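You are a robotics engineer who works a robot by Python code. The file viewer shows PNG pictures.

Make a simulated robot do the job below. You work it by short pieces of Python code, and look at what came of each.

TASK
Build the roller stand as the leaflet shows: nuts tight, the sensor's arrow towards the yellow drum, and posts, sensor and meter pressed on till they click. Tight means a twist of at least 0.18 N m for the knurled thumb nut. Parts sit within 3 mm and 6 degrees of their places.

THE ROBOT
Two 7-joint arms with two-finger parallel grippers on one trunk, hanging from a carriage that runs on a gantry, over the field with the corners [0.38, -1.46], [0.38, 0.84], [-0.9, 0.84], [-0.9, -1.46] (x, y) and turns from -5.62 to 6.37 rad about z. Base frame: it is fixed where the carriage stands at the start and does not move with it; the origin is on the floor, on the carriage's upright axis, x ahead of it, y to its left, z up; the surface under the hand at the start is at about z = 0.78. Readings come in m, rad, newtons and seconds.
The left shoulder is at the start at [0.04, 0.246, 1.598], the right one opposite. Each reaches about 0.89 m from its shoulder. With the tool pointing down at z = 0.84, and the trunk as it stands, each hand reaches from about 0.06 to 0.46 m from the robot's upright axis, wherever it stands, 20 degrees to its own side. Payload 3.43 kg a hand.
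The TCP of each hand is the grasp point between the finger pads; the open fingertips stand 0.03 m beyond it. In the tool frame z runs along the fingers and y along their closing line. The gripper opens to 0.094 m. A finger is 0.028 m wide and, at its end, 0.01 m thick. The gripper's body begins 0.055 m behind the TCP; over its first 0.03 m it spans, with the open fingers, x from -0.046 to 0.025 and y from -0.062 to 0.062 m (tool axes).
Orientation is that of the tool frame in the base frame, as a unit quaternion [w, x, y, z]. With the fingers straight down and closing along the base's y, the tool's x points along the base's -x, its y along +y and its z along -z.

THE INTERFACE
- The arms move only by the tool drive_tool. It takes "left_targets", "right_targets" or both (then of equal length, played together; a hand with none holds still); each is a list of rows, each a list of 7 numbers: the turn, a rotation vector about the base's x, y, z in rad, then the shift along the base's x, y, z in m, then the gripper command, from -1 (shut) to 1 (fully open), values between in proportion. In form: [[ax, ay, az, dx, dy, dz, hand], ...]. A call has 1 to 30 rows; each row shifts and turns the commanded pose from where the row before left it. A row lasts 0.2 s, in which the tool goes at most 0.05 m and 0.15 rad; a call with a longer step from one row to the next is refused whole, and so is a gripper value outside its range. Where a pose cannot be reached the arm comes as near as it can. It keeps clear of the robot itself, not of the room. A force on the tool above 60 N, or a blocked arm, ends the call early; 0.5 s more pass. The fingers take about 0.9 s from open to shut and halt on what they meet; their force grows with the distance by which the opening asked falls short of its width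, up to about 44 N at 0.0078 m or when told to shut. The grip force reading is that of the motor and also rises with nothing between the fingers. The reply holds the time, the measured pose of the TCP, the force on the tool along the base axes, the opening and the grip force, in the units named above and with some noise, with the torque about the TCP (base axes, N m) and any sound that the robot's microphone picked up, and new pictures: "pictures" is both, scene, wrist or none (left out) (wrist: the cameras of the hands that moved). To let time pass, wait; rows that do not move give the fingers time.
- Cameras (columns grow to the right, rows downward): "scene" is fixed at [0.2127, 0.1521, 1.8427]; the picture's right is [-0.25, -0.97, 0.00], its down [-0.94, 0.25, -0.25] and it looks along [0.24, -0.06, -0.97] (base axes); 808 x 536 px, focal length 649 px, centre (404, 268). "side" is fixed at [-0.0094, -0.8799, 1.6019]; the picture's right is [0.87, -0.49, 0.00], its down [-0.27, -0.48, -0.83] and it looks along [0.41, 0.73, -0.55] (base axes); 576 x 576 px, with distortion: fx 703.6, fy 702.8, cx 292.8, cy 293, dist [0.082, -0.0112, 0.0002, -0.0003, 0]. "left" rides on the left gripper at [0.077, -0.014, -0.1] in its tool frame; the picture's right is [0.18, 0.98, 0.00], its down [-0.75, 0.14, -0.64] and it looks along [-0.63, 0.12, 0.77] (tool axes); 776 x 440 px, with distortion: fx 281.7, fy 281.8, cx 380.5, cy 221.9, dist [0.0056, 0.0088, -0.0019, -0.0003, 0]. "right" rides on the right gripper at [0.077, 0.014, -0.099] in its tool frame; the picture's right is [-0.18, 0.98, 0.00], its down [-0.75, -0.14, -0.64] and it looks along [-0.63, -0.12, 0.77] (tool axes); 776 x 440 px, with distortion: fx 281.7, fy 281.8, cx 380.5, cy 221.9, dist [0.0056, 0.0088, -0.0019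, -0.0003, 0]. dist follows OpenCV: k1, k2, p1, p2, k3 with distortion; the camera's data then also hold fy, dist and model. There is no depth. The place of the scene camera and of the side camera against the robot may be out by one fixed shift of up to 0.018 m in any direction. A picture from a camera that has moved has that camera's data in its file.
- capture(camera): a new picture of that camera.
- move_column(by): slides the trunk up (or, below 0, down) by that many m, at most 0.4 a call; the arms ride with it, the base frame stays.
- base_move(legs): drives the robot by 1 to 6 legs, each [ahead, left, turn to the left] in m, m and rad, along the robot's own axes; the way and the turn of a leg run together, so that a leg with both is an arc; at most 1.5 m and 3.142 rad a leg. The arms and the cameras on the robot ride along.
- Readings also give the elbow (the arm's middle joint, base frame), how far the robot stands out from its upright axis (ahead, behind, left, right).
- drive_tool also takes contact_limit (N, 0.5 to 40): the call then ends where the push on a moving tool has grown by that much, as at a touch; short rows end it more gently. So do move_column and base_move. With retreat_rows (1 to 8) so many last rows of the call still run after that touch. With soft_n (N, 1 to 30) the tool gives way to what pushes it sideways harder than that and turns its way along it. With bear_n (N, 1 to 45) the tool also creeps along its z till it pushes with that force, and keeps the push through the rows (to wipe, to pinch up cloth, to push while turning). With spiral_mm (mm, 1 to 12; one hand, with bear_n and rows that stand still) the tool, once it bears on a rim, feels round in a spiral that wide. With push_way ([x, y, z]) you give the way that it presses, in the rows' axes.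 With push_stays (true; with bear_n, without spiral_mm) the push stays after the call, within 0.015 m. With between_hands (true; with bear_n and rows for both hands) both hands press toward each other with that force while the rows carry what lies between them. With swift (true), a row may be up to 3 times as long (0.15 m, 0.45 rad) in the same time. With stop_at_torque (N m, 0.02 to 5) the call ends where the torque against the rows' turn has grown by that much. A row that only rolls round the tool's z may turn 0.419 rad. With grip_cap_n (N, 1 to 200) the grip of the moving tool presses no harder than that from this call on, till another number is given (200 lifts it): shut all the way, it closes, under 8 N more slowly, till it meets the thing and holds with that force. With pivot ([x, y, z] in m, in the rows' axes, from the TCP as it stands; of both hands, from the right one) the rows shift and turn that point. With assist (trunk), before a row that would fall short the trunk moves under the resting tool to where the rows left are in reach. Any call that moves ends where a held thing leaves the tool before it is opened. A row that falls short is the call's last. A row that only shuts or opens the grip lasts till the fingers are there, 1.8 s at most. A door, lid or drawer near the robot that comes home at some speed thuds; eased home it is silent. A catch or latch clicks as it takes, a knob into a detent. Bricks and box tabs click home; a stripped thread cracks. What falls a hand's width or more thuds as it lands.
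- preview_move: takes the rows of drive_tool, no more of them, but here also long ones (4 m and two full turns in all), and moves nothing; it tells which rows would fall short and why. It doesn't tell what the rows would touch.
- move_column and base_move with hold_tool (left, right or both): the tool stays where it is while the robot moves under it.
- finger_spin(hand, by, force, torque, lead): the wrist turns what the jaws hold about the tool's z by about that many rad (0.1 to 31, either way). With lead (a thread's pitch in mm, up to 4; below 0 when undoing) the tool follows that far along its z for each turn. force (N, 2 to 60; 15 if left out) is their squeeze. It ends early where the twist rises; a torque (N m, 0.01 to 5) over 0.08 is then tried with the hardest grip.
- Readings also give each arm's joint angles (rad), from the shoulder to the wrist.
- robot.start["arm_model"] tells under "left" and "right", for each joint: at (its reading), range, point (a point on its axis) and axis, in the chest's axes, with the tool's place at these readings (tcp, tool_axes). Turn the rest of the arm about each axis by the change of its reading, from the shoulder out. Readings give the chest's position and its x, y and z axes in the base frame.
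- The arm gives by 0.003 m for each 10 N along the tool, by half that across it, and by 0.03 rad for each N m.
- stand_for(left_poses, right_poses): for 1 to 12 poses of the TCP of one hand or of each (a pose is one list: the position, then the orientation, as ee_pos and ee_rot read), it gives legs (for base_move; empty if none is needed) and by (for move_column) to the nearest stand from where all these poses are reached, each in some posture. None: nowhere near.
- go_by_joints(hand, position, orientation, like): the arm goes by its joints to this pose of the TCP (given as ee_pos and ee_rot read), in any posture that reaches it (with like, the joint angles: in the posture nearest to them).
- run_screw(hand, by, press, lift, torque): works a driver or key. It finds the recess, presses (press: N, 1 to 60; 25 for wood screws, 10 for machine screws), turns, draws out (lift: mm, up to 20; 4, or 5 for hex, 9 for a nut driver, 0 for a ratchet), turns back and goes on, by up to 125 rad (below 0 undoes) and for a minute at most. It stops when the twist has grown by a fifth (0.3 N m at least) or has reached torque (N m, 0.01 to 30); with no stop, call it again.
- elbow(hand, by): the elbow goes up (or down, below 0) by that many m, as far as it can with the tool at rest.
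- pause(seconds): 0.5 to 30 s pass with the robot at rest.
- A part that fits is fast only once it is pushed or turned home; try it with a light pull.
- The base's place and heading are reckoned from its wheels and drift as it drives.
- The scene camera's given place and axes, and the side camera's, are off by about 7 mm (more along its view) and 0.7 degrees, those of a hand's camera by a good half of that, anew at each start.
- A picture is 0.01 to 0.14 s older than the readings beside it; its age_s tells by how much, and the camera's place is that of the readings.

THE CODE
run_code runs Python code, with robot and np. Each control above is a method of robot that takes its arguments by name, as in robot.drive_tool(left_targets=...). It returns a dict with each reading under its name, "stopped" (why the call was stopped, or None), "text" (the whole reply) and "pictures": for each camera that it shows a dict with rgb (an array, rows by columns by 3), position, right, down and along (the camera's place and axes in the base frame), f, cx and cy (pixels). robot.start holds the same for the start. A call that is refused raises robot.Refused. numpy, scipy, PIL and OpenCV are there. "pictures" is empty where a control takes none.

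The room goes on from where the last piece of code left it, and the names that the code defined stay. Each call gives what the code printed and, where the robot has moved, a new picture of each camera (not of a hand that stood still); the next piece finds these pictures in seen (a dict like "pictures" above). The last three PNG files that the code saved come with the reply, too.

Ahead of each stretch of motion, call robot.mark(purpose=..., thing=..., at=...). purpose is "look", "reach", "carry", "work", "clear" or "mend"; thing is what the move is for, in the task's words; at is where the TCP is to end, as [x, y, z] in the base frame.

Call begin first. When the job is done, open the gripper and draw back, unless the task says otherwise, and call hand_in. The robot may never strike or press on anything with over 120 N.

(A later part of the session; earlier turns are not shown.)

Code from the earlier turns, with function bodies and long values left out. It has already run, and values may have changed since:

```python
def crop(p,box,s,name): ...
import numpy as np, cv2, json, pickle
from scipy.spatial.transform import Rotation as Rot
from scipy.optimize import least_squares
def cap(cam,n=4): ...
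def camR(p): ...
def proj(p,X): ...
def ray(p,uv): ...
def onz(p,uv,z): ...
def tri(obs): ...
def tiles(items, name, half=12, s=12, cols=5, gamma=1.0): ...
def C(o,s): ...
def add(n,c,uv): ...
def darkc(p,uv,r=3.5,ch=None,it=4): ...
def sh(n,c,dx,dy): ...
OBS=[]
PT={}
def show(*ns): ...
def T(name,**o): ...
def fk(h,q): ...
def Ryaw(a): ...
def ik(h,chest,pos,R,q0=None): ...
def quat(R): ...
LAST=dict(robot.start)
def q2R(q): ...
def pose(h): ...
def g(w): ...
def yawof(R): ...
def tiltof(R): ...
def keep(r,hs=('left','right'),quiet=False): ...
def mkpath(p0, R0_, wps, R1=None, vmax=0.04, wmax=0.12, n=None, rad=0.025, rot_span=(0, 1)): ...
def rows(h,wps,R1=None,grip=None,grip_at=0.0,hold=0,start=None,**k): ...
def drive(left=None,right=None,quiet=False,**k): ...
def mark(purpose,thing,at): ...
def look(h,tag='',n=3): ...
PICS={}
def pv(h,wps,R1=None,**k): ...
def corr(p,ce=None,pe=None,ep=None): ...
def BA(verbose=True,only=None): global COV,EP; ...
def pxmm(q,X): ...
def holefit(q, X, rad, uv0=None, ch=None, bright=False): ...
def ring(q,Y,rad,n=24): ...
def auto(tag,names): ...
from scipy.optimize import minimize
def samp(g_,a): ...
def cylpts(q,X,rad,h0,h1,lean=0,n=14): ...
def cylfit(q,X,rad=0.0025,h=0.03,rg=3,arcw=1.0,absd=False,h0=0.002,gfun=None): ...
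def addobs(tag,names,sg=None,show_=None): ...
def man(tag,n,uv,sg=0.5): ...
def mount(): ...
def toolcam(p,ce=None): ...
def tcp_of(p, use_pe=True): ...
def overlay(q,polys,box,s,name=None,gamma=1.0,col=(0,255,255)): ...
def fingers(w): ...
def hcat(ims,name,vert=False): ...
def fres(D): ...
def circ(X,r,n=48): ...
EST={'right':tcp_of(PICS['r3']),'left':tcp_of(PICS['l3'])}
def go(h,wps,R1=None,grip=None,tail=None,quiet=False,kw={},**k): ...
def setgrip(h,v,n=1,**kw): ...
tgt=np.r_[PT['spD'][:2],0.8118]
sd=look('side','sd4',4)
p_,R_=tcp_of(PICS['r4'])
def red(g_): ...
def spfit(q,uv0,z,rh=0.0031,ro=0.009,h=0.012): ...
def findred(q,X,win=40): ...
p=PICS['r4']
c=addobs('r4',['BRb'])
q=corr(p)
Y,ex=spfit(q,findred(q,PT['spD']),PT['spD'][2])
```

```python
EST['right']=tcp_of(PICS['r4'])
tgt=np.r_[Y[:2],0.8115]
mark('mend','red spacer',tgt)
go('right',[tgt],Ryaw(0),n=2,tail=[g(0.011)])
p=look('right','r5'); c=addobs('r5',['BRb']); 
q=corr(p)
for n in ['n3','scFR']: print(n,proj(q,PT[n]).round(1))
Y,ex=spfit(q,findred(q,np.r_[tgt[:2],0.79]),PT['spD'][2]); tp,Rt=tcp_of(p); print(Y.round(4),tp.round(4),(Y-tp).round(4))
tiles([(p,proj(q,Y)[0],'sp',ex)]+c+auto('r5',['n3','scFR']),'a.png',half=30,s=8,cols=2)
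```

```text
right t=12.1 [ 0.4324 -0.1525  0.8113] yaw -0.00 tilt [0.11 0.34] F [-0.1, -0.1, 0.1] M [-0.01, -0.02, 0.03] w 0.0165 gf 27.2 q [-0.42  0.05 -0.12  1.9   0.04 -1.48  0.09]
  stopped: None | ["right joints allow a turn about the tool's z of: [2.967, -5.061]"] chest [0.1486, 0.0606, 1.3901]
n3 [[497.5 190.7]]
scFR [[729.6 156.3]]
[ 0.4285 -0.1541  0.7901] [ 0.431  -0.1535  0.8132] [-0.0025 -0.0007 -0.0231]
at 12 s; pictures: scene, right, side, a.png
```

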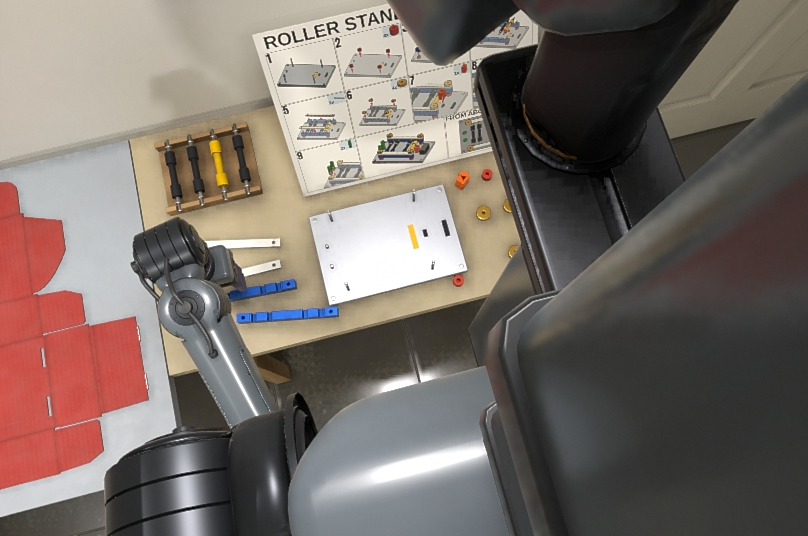

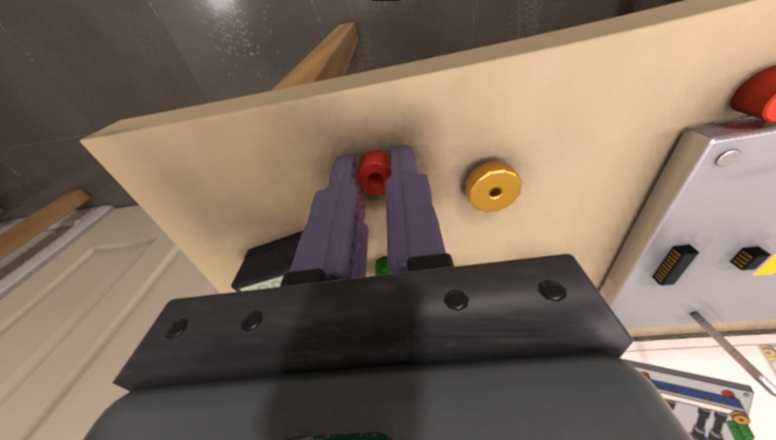

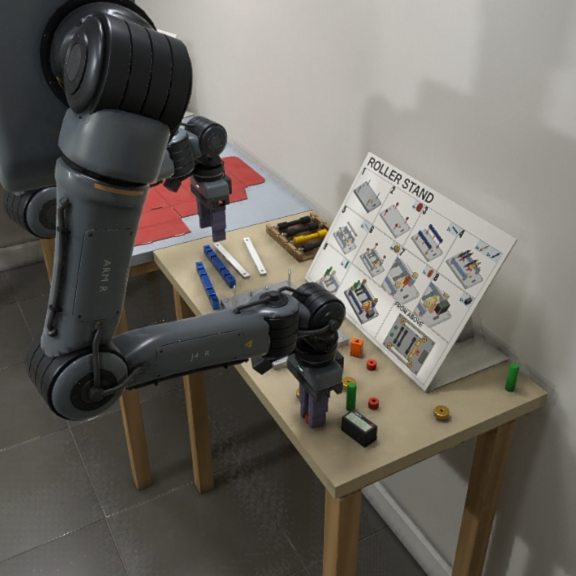

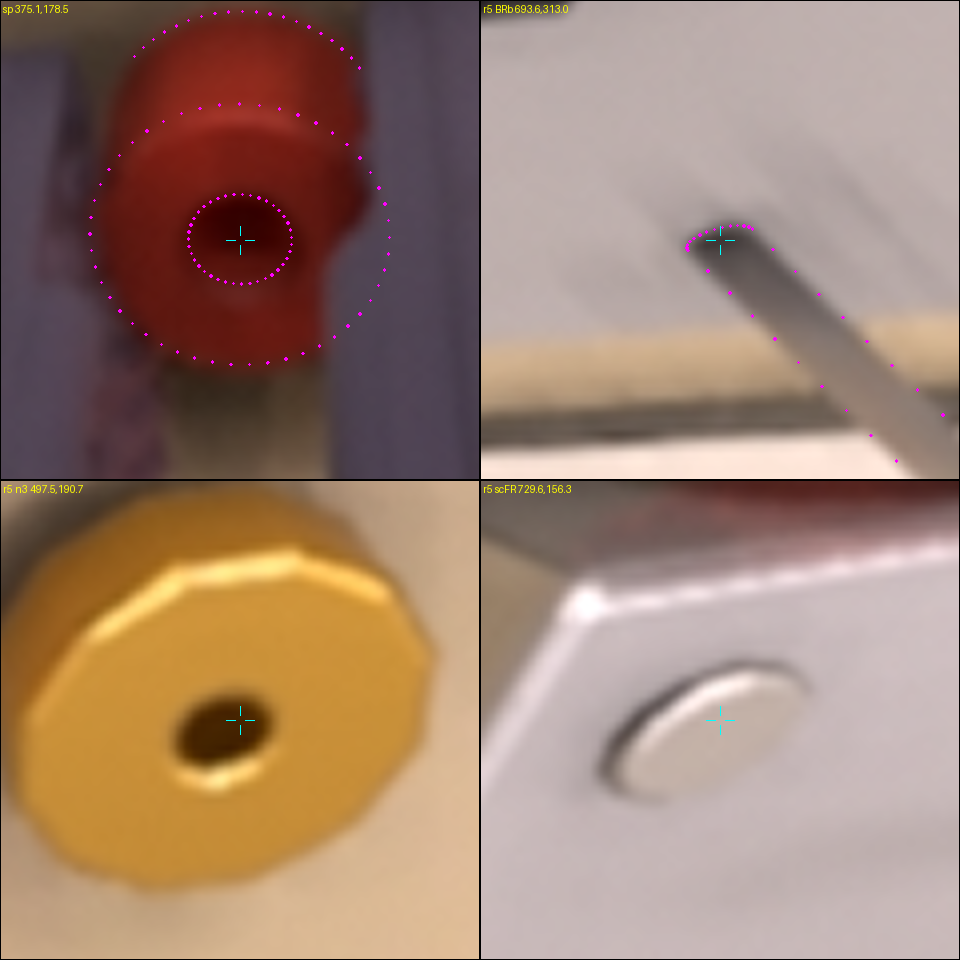

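```python
PE_SIG=np.array([.002]*3+[.0006]*3)
man('r5','n3',(497.5-16/8,190.7+11/8)); man('r5','scFR',(729.6-9/8,156.3+15/8)); BA(only=['r5'])
p=PICS['r5']; q=corr(p); Y,ex=spfit(q,findred(q,np.r_[tgt[:2],0.79]),PT['spD'][2]); tp,Rt=tcp_of(p); HELD=Rt.T@(Y-tp); print(Y.round(4),tp.round(4),HELD.round(4),np.degrees(tiltof(Rt)))
EST['right']=(tp,Ryaw(0))
off=Ryaw(0)@HELD
tgt=np.r_[PT['FLb'][:2]-off[:2],0.879]
mark('carry','red spacer',np.r_[tgt[:2],0.824])
wps=[tp+[0,0,0.06],tp+[0.01,0.08,0.085],tgt+[0,-0.02,0.018],tgt]
print(pv('right',wps,start=EST['right'],rad=0.04))
go('right',wps,rad=0.04)
p=look('right','r6'); c=addobs('r6',['FLb','BLb','pFb','pBb']); tiles(c,'a.png',half=25,s=8,cols=4)
crop(p,(300,80,460,240),6,'b.png')
```

```text
scene [ 5.8  7.5  2.3 -0.4  1.9 -4.6] [4.5 3.3 1.5 3.7 4.9 1.2]
side [ 3.8  2.4  0.8 -0.2  0.9 -8.7] [2.1 2.3 2.2 3.1 3.  2.8]
left [-0.2 -4.7 -2.1  2.  -2.5 -3.3] [2.3 1.8 1.5 0.3 0.4 0.6]
right [2.7 2.  4.3 1.3 0.9 6.2] [1.9 1.8 1.4 0.3 0.3 0.5]
EP [-0.3  0.2 -0.8]
right r5 rms 0.22 [-0.3 -0.1  0.4 -0.2  0.6 -0.4] []
[ 0.4281 -0.1535  0.7901] [ 0.4309 -0.1529  0.8128] [ 0.0026 -0.0006  0.0227] [0.06058574 0.30003224]
right hand would fall short: row 14 (row 14: the arm would meet the robot's body; short by 0.012 m and 0.0 rad; another posture of the arm reaches the last pose; with assist the robot looks for a place from which the rows are in reach)
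right t=15.3 [0.4593 0.1826 0.8868] yaw -0.00 tilt [0.11 0.34] F [0.4, 0.5, -0.3] M [0.02, 0.03, 0.0] w 0.0165 gf 26.4 q [ 0.12 -0.15 -0.96  1.5   0.13 -1.7   0.84]
  stopped: None | ["right hand out of reach, approached as far as the arm can: row 14 (row 14: the arm would meet the robot's body; short by 0.013 m and 0.0 rad)", "right joints allow a turn about the tool's z of: [0.524, 0.0]"] chest [0.1486, 0.0604, 1.3901]
at 15 s; pictures: scene, right, side, a.png, b.png
```

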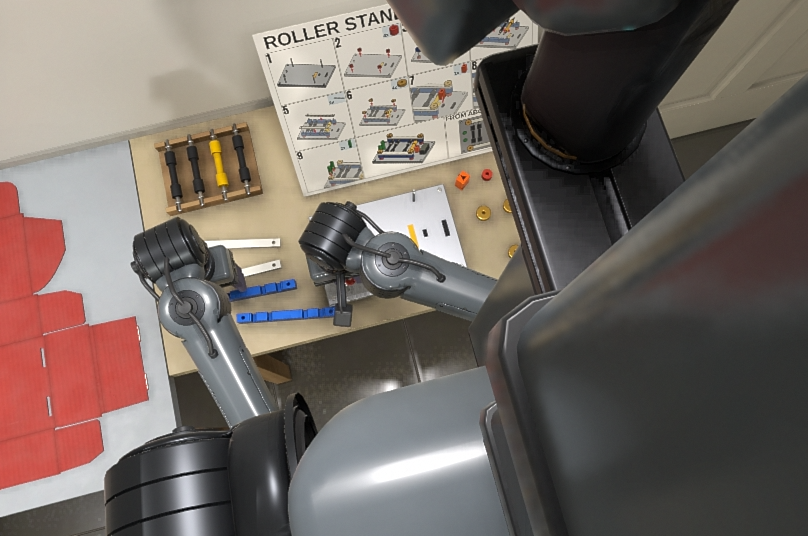

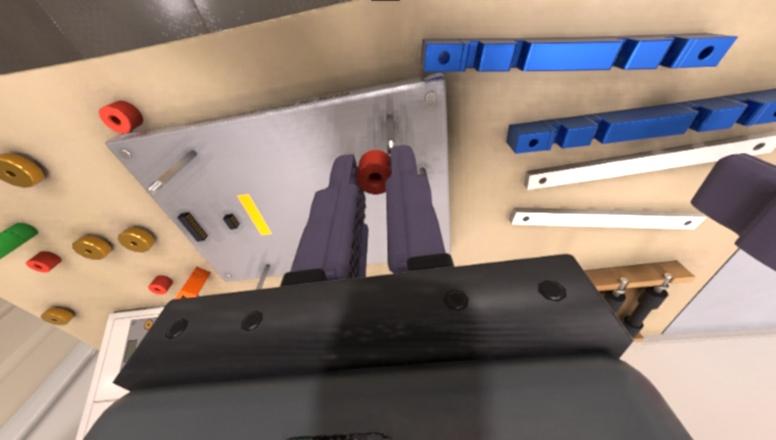

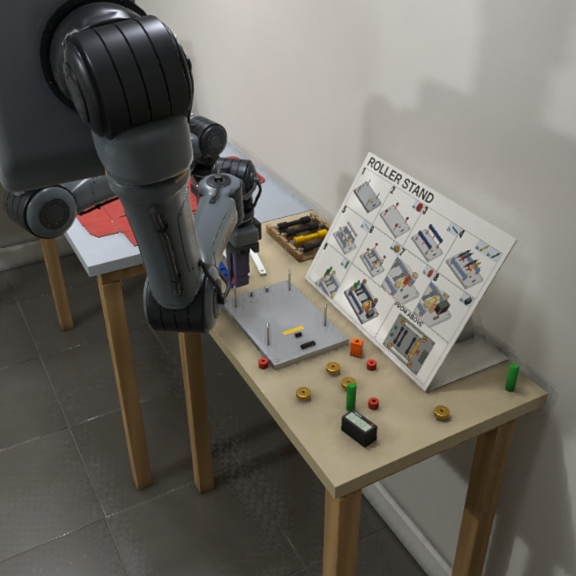

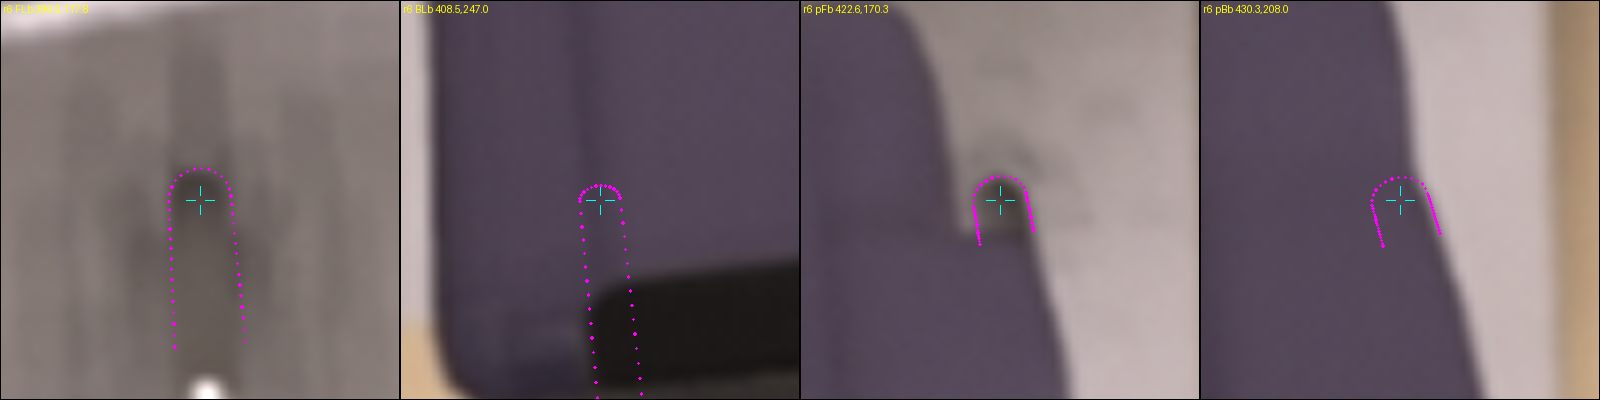

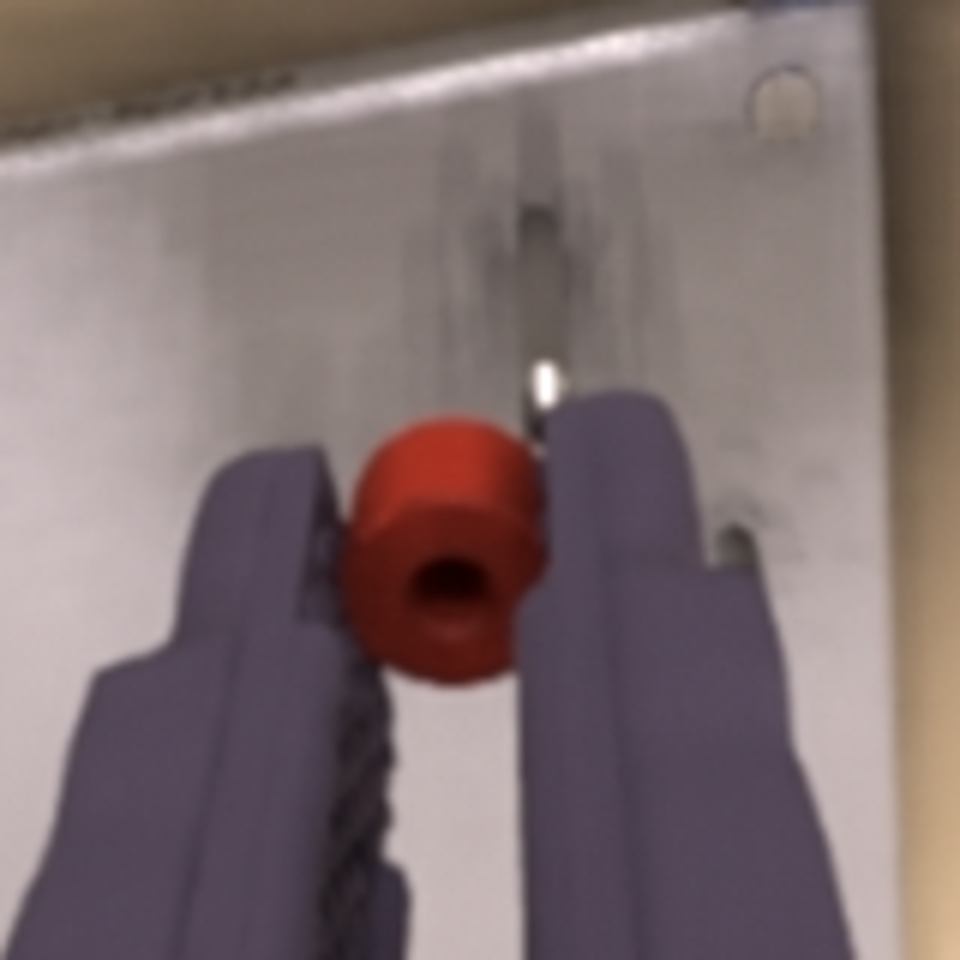

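```python
OBS[:]=[o for o in OBS if not(o[0] is PICS['r6'] and o[1] in('BLb','pFb','pBb'))]
c=addobs('r6',['b1R','b1L','b2R','w2R','w1R','w1L','w2L','spA','spB','spC','FRb']); man('r6','scFL',(300+784/6,80+106/6)); BA(only=['r6'])
tiles(c,'a.png',half=15,s=8,cols=6)
tp,Rt=tcp_of(PICS['r6']); print(tp.round(4),np.degrees(tiltof(Rt)),np.degrees(yawof(Rt)),LAST['right_elbow'])
for w in ([tgt],[tgt,tgt-[0,0,0.055]],[tgt+[0.01,0,0]],[tgt+[0.03,0,0]],[tp+[0.124,0,0],tgt+[0.124,0,0],tgt+[0.124,0,-0.055]],[tp+[0,-0.03,0]],[tp+[0,0,0.02]],[tp-[0,0,0.02]]):
    print(np.round(w[-1],3),pv('right',w,start=(tp,Rt),vmax=0.02))
for y in(0.3,0.6,-0.3): print(y,pv('right',[tgt],Ryaw(y),start=(tp,Rt)))
```

```text
scene [ 5.8  7.9  2.4  0.1  1.9 -4.3] [4.4 3.2 1.4 3.6 4.9 1.2]
side [ 3.5  2.5  1.  -0.1  1.4 -8.4] [2.  2.2 2.2 3.  2.9 2.7]
left [-0.3 -4.8 -2.   2.  -2.4 -3.4] [2.1 1.7 1.4 0.3 0.4 0.5]
right [2.9 1.4 4.1 1.3 0.9 6.2] [1.5 1.4 1.3 0.3 0.3 0.5]
EP [-0.3  0.1 -0.8]
right r6 rms 0.05 [ 0.1 -0.5 -0.4  0.   0.3 -0.1] []
[0.4582 0.184  0.8864] [0.13704333 0.30640921] 0.10300270309713164 [0.2464, -0.1106, 1.0617]
[0.457 0.193 0.879] right hand would fall short: row 1, 2 (row 1: the arm would meet the robot's body; short by 0.006 m and 0.0 rad; another posture of the arm reaches the last pose; with assist the robot looks for a place from which the rows are in reach)
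[0.457 0.193 0.824] right hand would fall short: row 1, 2, 3, 4 (row 1: the arm would meet the robot's body; short by 0.009 m and 0.0 rad; another posture of the arm reaches the last pose; with assist the robot looks for a place from which the rows are in reach)
[0.467 0.193 0.879] right hand would fall short: row 1, 2 (row 1: the arm would meet the robot's body; short by 0.007 m and 0.0 rad; another posture of the arm reaches the last pose; with assist the robot looks for a place from which the rows are in reach)
[0.487 0.193 0.879] right hand would fall short: row 1, 2, 3 (row 1: the arm would meet the robot's body; short by 0.009 m and 0.0 rad; another posture of the arm reaches the last pose; with assist the robot looks for a place from which the rows are in reach)
[0.581 0.193 0.824] right hand would fall short: row 1, 2, 3, 4, 5, 6, 7, 8, 9, 10, 11, 12, 13 (row 1: the arm would meet the robot's body; short by 0.007 m and 0.0 rad; the last pose is in reach with the trunk moved by -0.05 m; with assist the robot looks for a place from which the rows are in reach)
[0.458 0.154 0.886] every row is in reach
[0.458 0.184 0.906] every row is in reach
[0.458 0.184 0.866] right hand would fall short: row 2 (row 2: the arm would meet the robot's body; short by 0.01 m and 0.0 rad; another posture of the arm reaches the last pose; with assist the robot looks for a place from which the rows are in reach)
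0.3 right hand would fall short: row 2, 3, 4 (row 2: the arm would meet the robot's body; short by 0.004 m and 0.087 rad; another posture of the arm reaches the last pose; with assist the robot looks for a place from which the rows are in reach)
0.6 right hand would fall short: row 2, 3, 4, 5, 6, 7 (row 2: the arm would meet the robot's body; short by 0.002 m and 0.087 rad; another posture of the arm reaches the last pose; with assist the robot looks for a place from which the rows are in reach)
-0.3 right hand would fall short: row 2, 3, 4 (row 2: the arm would meet the robot's body; short by 0.004 m and 0.087 rad; another posture of the arm reaches the last pose; with assist the robot looks for a place from which the rows are in reach)
at 15 s; pictures: scene, side, a.png
```

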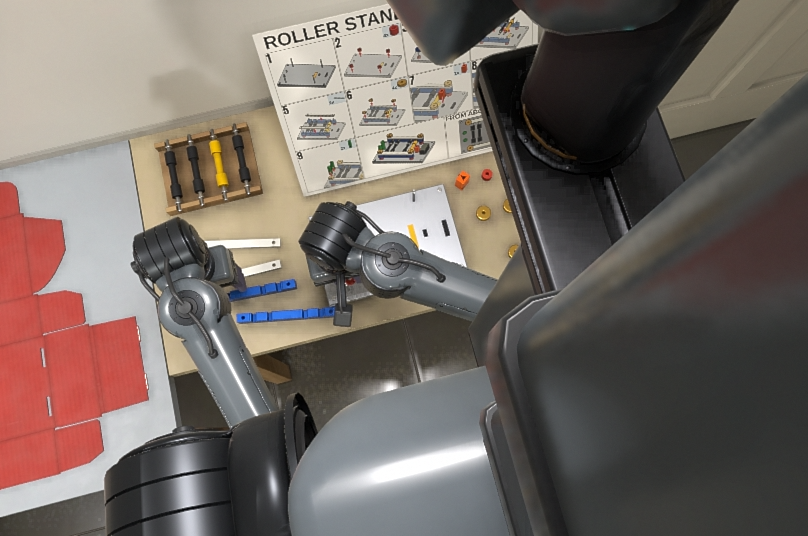

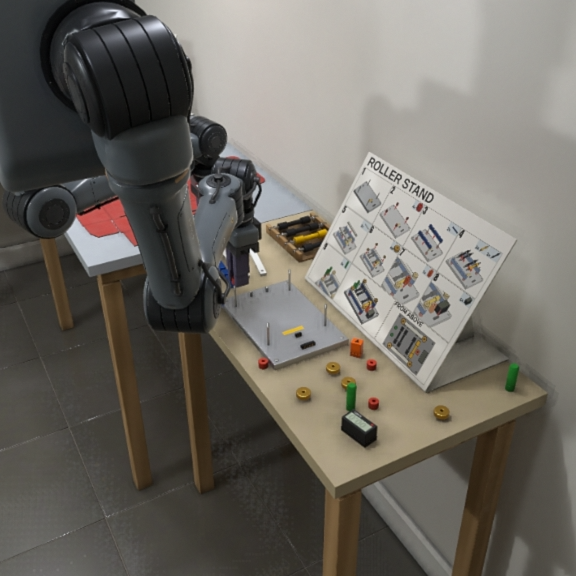

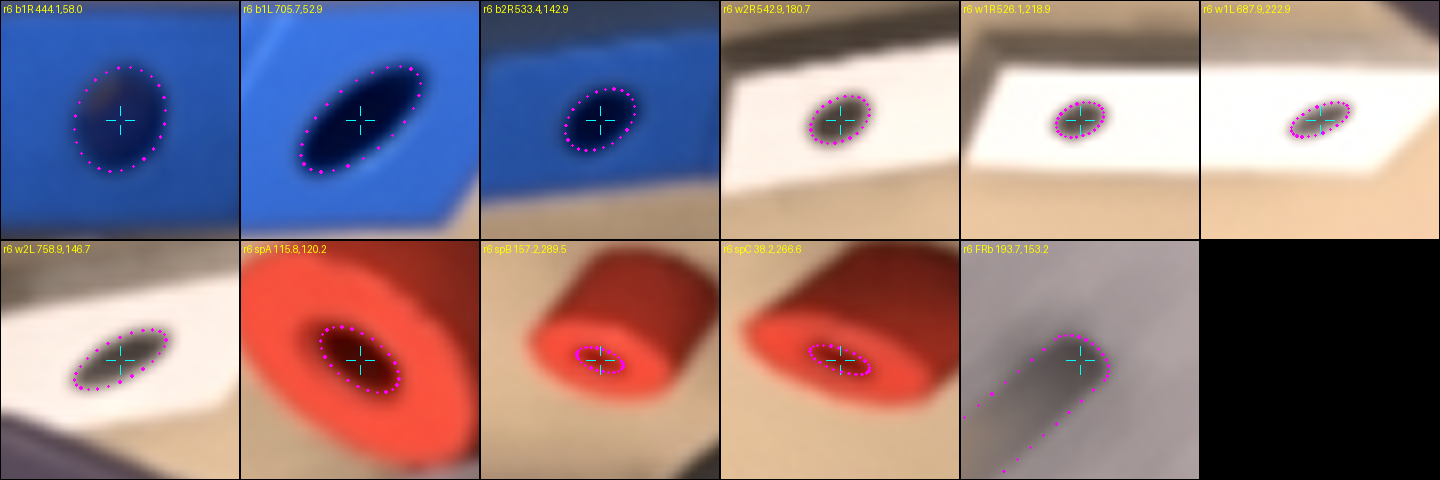

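```python
def ik5(h,chest,hd,pos,R,q5=0.08):
    Z=Rot.from_euler('z',-hd).as_matrix(); pos=Z@(np.array(pos)-chest); R=Z@R
    def f(q):
        p,Rq,_=fk(h,q); return np.r_[(p-pos)*100,Rot.from_matrix(Rq@R.T).as_rotvec()*30,(q[4]-q5)*0.3]
    s=least_squares(f,np.array([0,0,-0.3,1.5,0,-1.6,0.2])); return s.x,np.linalg.norm(fk(h,s.x)[0]-pos)
TK=[('right',(0.454,0.193,0.88),0),('right',(0.454,0.193,0.822),0),('right',(0.578,0.193,0.88),0),('right',(0.578,0.193,0.822),0),('right',(0.498,0.21,0.85),0),('right',(0.534,0.21,0.85),0),('right',(0.424,0.01,0.88),0),('right',(0.446,-0.1,0.88),0),('right',(0.77,-0.253,0.84),0),('right',(0.624,-0.247,0.812),0),
('left',(0.727,0.436,0.82),0),('left',(0.727,0.316,0.82),0),('left',(0.516,0.066,0.84),0),('left',(0.516,0.066,0.89),0),('left',(0.454,0.12,0.88),1.57),('left',(0.578,0.12,0.83),1.57),('left',(0.49,0.355,0.88),1.5)]
print(ik5('right',np.array([0.1486,0.0604,1.39]),0,(0.4582,0.184,0.8864),Ryaw(0),0.13))
for ch,hd in [((0.149,0.06,1.39),0.2),((0.149,0.06,1.36),0.2),((0.17,0.06,1.37),0.2),((0.17,0.12,1.38),0.0),((0.17,0.08,1.37),0.15)]:
    print(ch,hd)
    for h,p,y in TK:
        q,e=ik5(h,np.array(ch),hd,p,Ryaw(y)); print('  ',h,p,q.round(2),round(e,4))
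```

```text
(array([ 0.12249098, -0.15061489, -0.9659938 ,  1.49920611,  0.13      , -1.69338873,  0.84456921]), np.float64(3.7334633372603936e-14))
(0.149, 0.06, 1.39) 0.2
   right (0.454, 0.193, 0.88) [ 0.07 -0.07 -0.86  1.6   0.08 -1.7   0.98] 0.0
   right (0.454, 0.193, 0.822) [ 0.07 -0.08 -0.85  1.43  0.08 -1.53  0.97] 0.0
   right (0.578, 0.193, 0.88) [ 0.27 -0.19 -0.61  1.31  0.08 -1.63  0.76] 0.0
   right (0.578, 0.193, 0.822) [ 0.28 -0.21 -0.6   1.11  0.08 -1.46  0.75] 0.0
   right (0.498, 0.21, 0.85) [ 0.15 -0.15 -0.78  1.37  0.08 -1.59  0.91] 0.0
   right (0.534, 0.21, 0.85) [ 0.21 -0.19 -0.7   1.28  0.08 -1.57  0.84] 0.0
   right (0.424, 0.01, 0.88) [-0.32  0.23 -0.57  2.06  0.08 -1.67  0.73] 0.0
   right (0.446, -0.1, 0.88) [-0.51  0.09 -0.15  2.15  0.08 -1.63  0.29] 0.0
   right (0.77, -0.253, 0.84) [ 0.46  0.15  0.31  0.97  0.08 -1.45 -0.22] 0.0
   right (0.624, -0.247, 0.812) [ 0.01  0.    0.38  1.51  0.08 -1.52 -0.26] 0.0
   left (0.727, 0.436, 0.82) [ 0.91  0.01  0.01  0.18  0.   -1.08 -0.21] 0.0066
   left (0.727, 0.316, 0.82) [ 0.8  -0.15 -0.1   0.35  0.08 -1.17 -0.09] 0.0
   left (0.516, 0.066, 0.84) [ 0.12 -0.12 -0.78  1.4   0.08 -1.57  0.51] 0.0
   left (0.516, 0.066, 0.89) [ 0.12 -0.11 -0.79  1.54  0.08 -1.71  0.52] 0.0
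   left (0.454, 0.12, 0.88) [-0.05  0.06 -0.77  1.79  0.08 -1.71  2.06] 0.0
   left (0.578, 0.12, 0.83) [ 0.22 -0.16 -0.6   1.25  0.08 -1.51  1.91] 0.0
   left (0.49, 0.355, 0.88) [-0.11  0.02 -0.1   1.83  0.08 -1.71  1.32] 0.0
(0.149, 0.06, 1.36) 0.2
   right (0.454, 0.193, 0.88) [ 0.08 -0.07 -0.86  1.67  0.08 -1.78  0.98] 0.0
   right (0.454, 0.193, 0.822) [ 0.07 -0.07 -0.85  1.52  0.08 -1.62  0.97] 0.0
   right (0.578, 0.193, 0.88) [ 0.27 -0.18 -0.62  1.39  0.08 -1.71  0.76] 0.0
   right (0.578, 0.193, 0.822) [ 0.27 -0.2  -0.61  1.22  0.08 -1.55  0.75] 0.0
   right (0.498, 0.21, 0.85) [ 0.15 -0.14 -0.78  1.46  0.08 -1.67  0.91] 0.0
   right (0.534, 0.21, 0.85) [ 0.21 -0.18 -0.71  1.37  0.08 -1.65  0.85] 0.0
   right (0.424, 0.01, 0.88) [-0.31  0.23 -0.58  2.14  0.08 -1.76  0.74] 0.0
   right (0.446, -0.1, 0.88) [-0.51  0.1  -0.15  2.23  0.08 -1.71  0.3 ] 0.0
   right (0.77, -0.253, 0.84) [ 0.44  0.15  0.31  1.08  0.08 -1.55 -0.22] 0.0
   right (0.624, -0.247, 0.812) [ 0.    0.    0.37  1.6   0.08 -1.6  -0.25] 0.0
   left (0.727, 0.436, 0.82) [ 0.81 -0.01  0.03  0.46  0.08 -1.26 -0.29] 0.0
   left (0.727, 0.316, 0.82) [ 0.69 -0.14 -0.13  0.64  0.08 -1.34 -0.09] 0.0
   left (0.516, 0.066, 0.84) [ 0.12 -0.11 -0.79  1.49  0.08 -1.66  0.51] 0.0
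   left (0.516, 0.066, 0.89) [ 0.13 -0.11 -0.79  1.62  0.08 -1.79  0.52] 0.0
   left (0.454, 0.12, 0.88) [-0.04  0.06 -0.77  1.86  0.08 -1.8   2.06] 0.0
   left (0.578, 0.12, 0.83) [ 0.21 -0.15 -0.61  1.35  0.08 -1.6   1.91] 0.0
   left (0.49, 0.355, 0.88) [-0.11  0.03 -0.1   1.9   0.08 -1.8   1.32] 0.0
(0.17, 0.06, 1.37) 0.2
   right (0.454, 0.193, 0.88) [ 0.05 -0.05 -0.9   1.69  0.08 -1.76  1.03] 0.0
   right (0.454, 0.193, 0.822) [ 0.04 -0.05 -0.9   1.53  0.08 -1.6   1.02] 0.0
   right (0.578, 0.193, 0.88) [ 0.23 -0.17 -0.65  1.42  0.08 -1.7   0.79] 0.0
   right (0.578, 0.193, 0.822) [ 0.23 -0.18 -0.64  1.25  0.08 -1.54  0.78] 0.0
   right (0.498, 0.21, 0.85) [ 0.12 -0.12 -0.82  1.48  0.08 -1.65  0.95] 0.0
   right (0.534, 0.21, 0.85) [ 0.18 -0.16 -0.75  1.4   0.08 -1.64  0.88] 0.0
   right (0.424, 0.01, 0.88) [-0.34  0.27 -0.62  2.15  0.08 -1.71  0.79] 0.0
   right (0.446, -0.1, 0.88) [-0.57  0.12 -0.17  2.24  0.08 -1.66  0.33] 0.0
   right (0.77, -0.253, 0.84) [ 0.37  0.13  0.32  1.16  0.08 -1.55 -0.22] 0.0
   right (0.624, -0.247, 0.812) [-0.05 -0.02  0.38  1.64  0.08 -1.58 -0.26] 0.0
   left (0.727, 0.436, 0.82) [ 0.68 -0.    0.03  0.65  0.08 -1.33 -0.3 ] 0.0
   left (0.727, 0.316, 0.82) [ 0.59 -0.12 -0.15  0.78  0.08 -1.38 -0.09] 0.0
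   left (0.516, 0.066, 0.84) [ 0.08 -0.08 -0.82  1.53  0.08 -1.64  0.54] 0.0
   left (0.516, 0.066, 0.89) [ 0.09 -0.08 -0.82  1.66  0.08 -1.78  0.55] 0.0
   left (0.454, 0.12, 0.88) [-0.08  0.1  -0.8   1.89  0.08 -1.77  2.1 ] 0.0
   left (0.578, 0.12, 0.83) [ 0.16 -0.12 -0.63  1.39  0.08 -1.59  1.93] 0.0
   left (0.49, 0.355, 0.88) [-0.17  0.03 -0.09  1.94  0.08 -1.77  1.32] 0.0
(0.17, 0.12, 1.38) 0.0
   right (0.454, 0.193, 0.88) [ 0.03 -0.01 -0.94  1.71  0.08 -1.73  0.86] 0.0
   right (0.454, 0.193, 0.822) [ 0.02 -0.02 -0.93  1.55  0.08 -1.57  0.85] 0.0
   right (0.578, 0.193, 0.88) [ 0.22 -0.18 -0.71  1.39  0.08 -1.68  0.65] 0.0
   right (0.578, 0.193, 0.822) [ 0.22 -0.2  -0.7   1.21  0.08 -1.51  0.64] 0.0
   right (0.498, 0.21, 0.85) [ 0.1  -0.11 -0.88  1.48  0.08 -1.63  0.8 ] 0.0
   right (0.534, 0.21, 0.85) [ 0.15 -0.16 -0.81  1.39  0.08 -1.61  0.74] 0.0
   right (0.424, 0.01, 0.88) [-0.34  0.24 -0.56  2.11  0.08 -1.69  0.52] 0.0
   right (0.446, -0.1, 0.88) [-0.46  0.07 -0.13  2.14  0.08 -1.68  0.07] 0.0
   right (0.77, -0.253, 0.84) [ 0.62  0.12  0.19  0.77  0.08 -1.39 -0.3 ] 0.0
   right (0.624, -0.247, 0.812) [ 0.12  0.03  0.27  1.41  0.08 -1.53 -0.35] 0.0
   left (0.727, 0.436, 0.82) [ 0.42  0.04  0.12  1.03  0.08 -1.45 -0.21] 0.0
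   left (0.727, 0.316, 0.82) [ 0.41 -0.05 -0.09  1.04  0.08 -1.46  0.02] 0.0
   left (0.516, 0.066, 0.84) [ 0.08 -0.07 -0.79  1.51  0.08 -1.61  0.71] 0.0
   left (0.516, 0.066, 0.89) [ 0.09 -0.07 -0.8   1.64  0.08 -1.75  0.72] 0.0
   left (0.454, 0.12, 0.88) [-0.08  0.11 -0.81  1.87  0.08 -1.74  2.31] 0.0
   left (0.578, 0.12, 0.83) [ 0.12 -0.08 -0.6   1.42  0.08 -1.58  2.09] 0.0
   left (0.49, 0.355, 0.88) [-0.33  0.04 -0.07  2.05  0.08 -1.71  1.5 ] 0.0
(0.17, 0.08, 1.37) 0.15
   right (0.454, 0.193, 0.88) [ 0.04 -0.03 -0.91  1.71  0.08 -1.76  0.98] 0.0
   right (0.454, 0.193, 0.822) [ 0.03 -0.03 -0.9   1.56  0.08 -1.6   0.97] 0.0
   right (0.578, 0.193, 0.88) [ 0.22 -0.16 -0.67  1.44  0.08 -1.71  0.75] 0.0
   right (0.578, 0.193, 0.822) [ 0.22 -0.17 -0.66  1.27  0.08 -1.54  0.74] 0.0
   right (0.498, 0.21, 0.85) [ 0.11 -0.11 -0.83  1.5   0.08 -1.66  0.91] 0.0
   right (0.534, 0.21, 0.85) [ 0.16 -0.15 -0.76  1.42  0.08 -1.64  0.84] 0.0
   right (0.424, 0.01, 0.88) [-0.36  0.27 -0.59  2.16  0.08 -1.71  0.72] 0.0
   right (0.446, -0.1, 0.88) [-0.56  0.1  -0.14  2.23  0.08 -1.67  0.24] 0.0
   right (0.77, -0.253, 0.84) [ 0.42  0.13  0.29  1.09  0.08 -1.53 -0.25] 0.0
   right (0.624, -0.247, 0.812) [-0.01 -0.    0.37  1.59  0.08 -1.58 -0.3 ] 0.0
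   left (0.727, 0.436, 0.82) [ 0.59  0.01  0.04  0.8   0.08 -1.39 -0.27] 0.0
   left (0.727, 0.316, 0.82) [ 0.54 -0.1  -0.15  0.87  0.08 -1.42 -0.05] 0.0
   left (0.516, 0.066, 0.84) [ 0.08 -0.08 -0.82  1.52  0.08 -1.64  0.59] 0.0
   left (0.516, 0.066, 0.89) [ 0.1  -0.08 -0.83  1.65  0.08 -1.77  0.6 ] 0.0
   left (0.454, 0.12, 0.88) [-0.07  0.1  -0.82  1.89  0.08 -1.77  2.16] 0.0
   left (0.578, 0.12, 0.83) [ 0.15 -0.11 -0.63  1.4   0.08 -1.59  1.98] 0.0
   left (0.49, 0.355, 0.88) [-0.21  0.04 -0.1   1.98  0.08 -1.76  1.37] 0.0
at 15 s; pictures: none, as the robot has not moved
```

```python
for ch,hd in [((0.149,0.06,1.39),0),((0.149,0.06,1.355),0),((0.16,0.11,1.37),0)]:
  for q5 in (0.4,0.7):
    print(ch,hd,q5)
    for h,p,y in TK[:6]+[TK[6],TK[8],TK[10],TK[12]]:
        q,e=ik5(h,np.array(ch),hd,p,Ryaw(y),q5); print('  ',h,p,q.round(2),round(e,4),(fk(h,q)[2][3]+ch).round(3))
```

```text
(0.149, 0.06, 1.39) 0 0.4
   right (0.454, 0.193, 0.88) [ 0.14 -0.17 -1.05  1.45  0.4  -1.67  0.66] 0.0 [ 0.252 -0.102  1.066]
   right (0.454, 0.193, 0.822) [ 0.11 -0.22 -0.99  1.27  0.4  -1.5   0.6 ] 0.0 [ 0.24  -0.088  1.068]
   right (0.578, 0.193, 0.88) [ 0.35 -0.36 -0.76  1.06  0.4  -1.56  0.43] 0.0 [ 0.315 -0.047  1.106]
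   right (0.578, 0.193, 0.822) [ 0.36 -0.43 -0.67  0.82  0.4  -1.35  0.38] 0.0 [ 0.318 -0.029  1.117]
   right (0.498, 0.21, 0.85) [ 0.2  -0.3  -0.93  1.18  0.4  -1.53  0.56] 0.0 [ 0.27  -0.062  1.084]
   right (0.534, 0.21, 0.85) [ 0.27 -0.36 -0.84  1.06  0.4  -1.49  0.49] 0.0 [ 0.291 -0.046  1.097]
   right (0.424, 0.01, 0.88) [-0.13  0.22 -0.83  1.95  0.4  -1.71  0.45] 0.0 [ 0.167 -0.238  1.055]
   right (0.77, -0.253, 0.84) [ 0.76  0.01  0.18  0.53  0.4  -1.25 -0.52] 0.0 [ 0.444 -0.194  1.165]
   left (0.727, 0.436, 0.82) [ 0.6   0.06  0.27  0.73  0.4  -1.31 -0.64] 0.0 [0.405 0.334 1.129]
   left (0.516, 0.066, 0.84) [ 0.04 -0.03 -0.72  1.54  0.4  -1.59  0.32] 0.0 [0.228 0.277 1.053]
(0.149, 0.06, 1.39) 0 0.7
   right (0.454, 0.193, 0.88) [ 0.17 -0.19 -1.11  1.41  0.7  -1.68  0.42] 0.0 [ 0.258 -0.094  1.07 ]
   right (0.454, 0.193, 0.822) [ 0.09 -0.27 -0.99  1.22  0.7  -1.47  0.32] 0.0 [ 0.236 -0.071  1.073]
   right (0.578, 0.193, 0.88) [ 0.36 -0.41 -0.76  1.    0.7  -1.52  0.15] 0.0 [ 0.315 -0.031  1.115]
   right (0.578, 0.193, 0.822) [ 0.37 -0.52 -0.56  0.72  0.7  -1.25  0.05] 0.0 [ 0.317 -0.002  1.134]
   right (0.498, 0.21, 0.85) [ 0.2  -0.35 -0.94  1.12  0.7  -1.51  0.28] 0.0 [ 0.268 -0.046  1.09 ]
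   right (0.534, 0.21, 0.85) [ 0.26 -0.42 -0.82  0.99  0.7  -1.45  0.2 ] 0.0 [ 0.288 -0.027  1.106]
   right (0.424, 0.01, 0.88) [-0.05  0.25 -0.95  1.93  0.7  -1.73  0.28] 0.0 [ 0.189 -0.246  1.055]
   right (0.77, -0.253, 0.84) [ 0.96 -0.01  0.44  0.18  0.69 -0.98 -0.86] 0.0 [ 0.483 -0.197  1.22 ]
   left (0.727, 0.436, 0.82) [ 0.7   0.01  0.4   0.6   0.7  -1.18 -0.98] 0.0 [0.43  0.322 1.15 ]
   left (0.516, 0.066, 0.84) [ 0.07 -0.05 -0.77  1.51  0.7  -1.59  0.07] 0.0 [0.234 0.269 1.055]
(0.149, 0.06, 1.355) 0 0.4
   right (0.454, 0.193, 0.88) [ 0.17 -0.16 -1.07  1.54  0.4  -1.77  0.68] 0.0 [ 0.261 -0.106  1.032]
   right (0.454, 0.193, 0.822) [ 0.13 -0.18 -1.03  1.38  0.4  -1.61  0.64] 0.0 [ 0.246 -0.098  1.032]
   right (0.578, 0.193, 0.88) [ 0.36 -0.33 -0.8   1.17  0.4  -1.66  0.45] 0.0 [ 0.319 -0.054  1.07 ]
   right (0.578, 0.193, 0.822) [ 0.34 -0.38 -0.73  0.98  0.4  -1.48  0.41] 0.0 [ 0.315 -0.041  1.074]
   right (0.498, 0.21, 0.85) [ 0.22 -0.27 -0.96  1.29  0.4  -1.64  0.59] 0.0 [ 0.276 -0.07   1.047]
   right (0.534, 0.21, 0.85) [ 0.28 -0.33 -0.88  1.18  0.4  -1.61  0.52] 0.0 [ 0.294 -0.055  1.059]
   right (0.424, 0.01, 0.88) [-0.09  0.25 -0.86  2.04  0.4  -1.81  0.49] 0.0 [ 0.18  -0.246  1.02 ]
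   right (0.77, -0.253, 0.84) [ 0.68  0.01  0.11  0.75  0.4  -1.42 -0.49] 0.0 [ 0.427 -0.195  1.112]
   left (0.727, 0.436, 0.82) [ 0.55  0.07  0.21  0.9   0.4  -1.45 -0.61] 0.0 [0.391 0.336 1.083]
   left (0.516, 0.066, 0.84) [ 0.07  0.   -0.75  1.64  0.4  -1.7   0.35] 0.0 [0.235 0.286 1.018]
(0.149, 0.06, 1.355) 0 0.7
   right (0.454, 0.193, 0.88) [ 0.22 -0.16 -1.16  1.5   0.7  -1.79  0.47] 0.0 [ 0.275 -0.103  1.036]
   right (0.454, 0.193, 0.822) [ 0.14 -0.22 -1.07  1.34  0.7  -1.6   0.38] 0.0 [ 0.248 -0.087  1.035]
   right (0.578, 0.193, 0.88) [ 0.38 -0.37 -0.84  1.12  0.7  -1.65  0.2 ] 0.0 [ 0.323 -0.043  1.077]
   right (0.578, 0.193, 0.822) [ 0.35 -0.45 -0.7   0.9   0.7  -1.43  0.11] 0.0 [ 0.313 -0.02   1.085]
   right (0.498, 0.21, 0.85) [ 0.24 -0.3  -1.01  1.24  0.7  -1.64  0.34] 0.0 [ 0.279 -0.06   1.052]
   right (0.534, 0.21, 0.85) [ 0.29 -0.37 -0.91  1.12  0.7  -1.59  0.26] 0.0 [ 0.295 -0.041  1.066]
   right (0.424, 0.01, 0.88) [ 0.01  0.3  -1.01  2.02  0.7  -1.83  0.34] 0.0 [ 0.21  -0.26   1.024]
   right (0.77, -0.253, 0.84) [ 0.76 -0.03  0.19  0.63  0.7  -1.33 -0.8 ] 0.0 [ 0.445 -0.18   1.131]
   left (0.727, 0.436, 0.82) [ 0.62  0.03  0.25  0.82  0.7  -1.38 -0.91] 0.0 [0.409 0.323 1.096]
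   left (0.516, 0.066, 0.84) [ 0.11  0.01 -0.83  1.61  0.7  -1.71  0.14] 0.0 [0.247 0.287 1.02 ]
(0.16, 0.11, 1.37) 0 0.4
   right (0.454, 0.193, 0.88) [ 0.1  -0.03 -1.04  1.67  0.4  -1.76  0.65] 0.0 [ 0.251 -0.099  1.036]
   right (0.454, 0.193, 0.822) [ 0.05 -0.06 -0.99  1.51  0.4  -1.6   0.6 ] 0.0 [ 0.235 -0.089  1.035]
   right (0.578, 0.193, 0.88) [ 0.27 -0.21 -0.78  1.34  0.4  -1.69  0.41] 0.0 [ 0.309 -0.043  1.062]
   right (0.578, 0.193, 0.822) [ 0.25 -0.26 -0.72  1.16  0.4  -1.51  0.36] 0.0 [ 0.302 -0.029  1.064]
   right (0.498, 0.21, 0.85) [ 0.14 -0.15 -0.94  1.44  0.4  -1.65  0.55] 0.0 [ 0.266 -0.062  1.045]
   right (0.534, 0.21, 0.85) [ 0.2  -0.2  -0.86  1.34  0.4  -1.62  0.48] 0.0 [ 0.284 -0.045  1.053]
   right (0.424, 0.01, 0.88) [-0.23  0.3  -0.72  2.1   0.4  -1.74  0.37] 0.0 [ 0.148 -0.216  1.043]
   right (0.77, -0.253, 0.84) [ 0.69  0.06  0.2   0.7   0.4  -1.37 -0.59] 0.0 [ 0.438 -0.164  1.128]
   left (0.727, 0.436, 0.82) [ 0.48  0.01  0.14  0.97  0.4  -1.44 -0.52] 0.0 [0.384 0.365 1.084]
   left (0.516, 0.066, 0.84) [ 0.1  -0.07 -0.83  1.52  0.4  -1.64  0.44] 0.0 [0.254 0.31  1.037]
(0.16, 0.11, 1.37) 0 0.7
   right (0.454, 0.193, 0.88) [ 0.16 -0.03 -1.14  1.64  0.7  -1.78  0.45] 0.0 [ 0.267 -0.099  1.039]
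   right (0.454, 0.193, 0.822) [ 0.07 -0.09 -1.04  1.48  0.7  -1.59  0.35] 0.0 [ 0.238 -0.079  1.037]
   right (0.578, 0.193, 0.88) [ 0.3  -0.23 -0.84  1.29  0.7  -1.69  0.17] 0.0 [ 0.316 -0.036  1.066]
   right (0.578, 0.193, 0.822) [ 0.26 -0.32 -0.72  1.1   0.7  -1.48  0.08] 0.0 [ 0.302 -0.011  1.071]
   right (0.498, 0.21, 0.85) [ 0.17 -0.17 -1.    1.4   0.7  -1.65  0.31] 0.0 [ 0.271 -0.054  1.048]
   right (0.534, 0.21, 0.85) [ 0.21 -0.23 -0.91  1.3   0.7  -1.62  0.23] 0.0 [ 0.288 -0.035  1.057]
   right (0.424, 0.01, 0.88) [-0.14  0.36 -0.87  2.08  0.7  -1.76  0.22] 0.0 [ 0.176 -0.233  1.045]
   right (0.77, -0.253, 0.84) [ 0.78  0.02  0.31  0.56  0.7  -1.26 -0.91] 0.0 [ 0.46  -0.152  1.151]
   left (0.727, 0.436, 0.82) [ 0.54 -0.03  0.18  0.9   0.7  -1.38 -0.83] 0.0 [0.401 0.35  1.095]
   left (0.516, 0.066, 0.84) [ 0.13 -0.08 -0.9   1.48  0.7  -1.64  0.2 ] 0.0 [0.262 0.303 1.04 ]
at 15 s; pictures: none, as the robot has not moved
```

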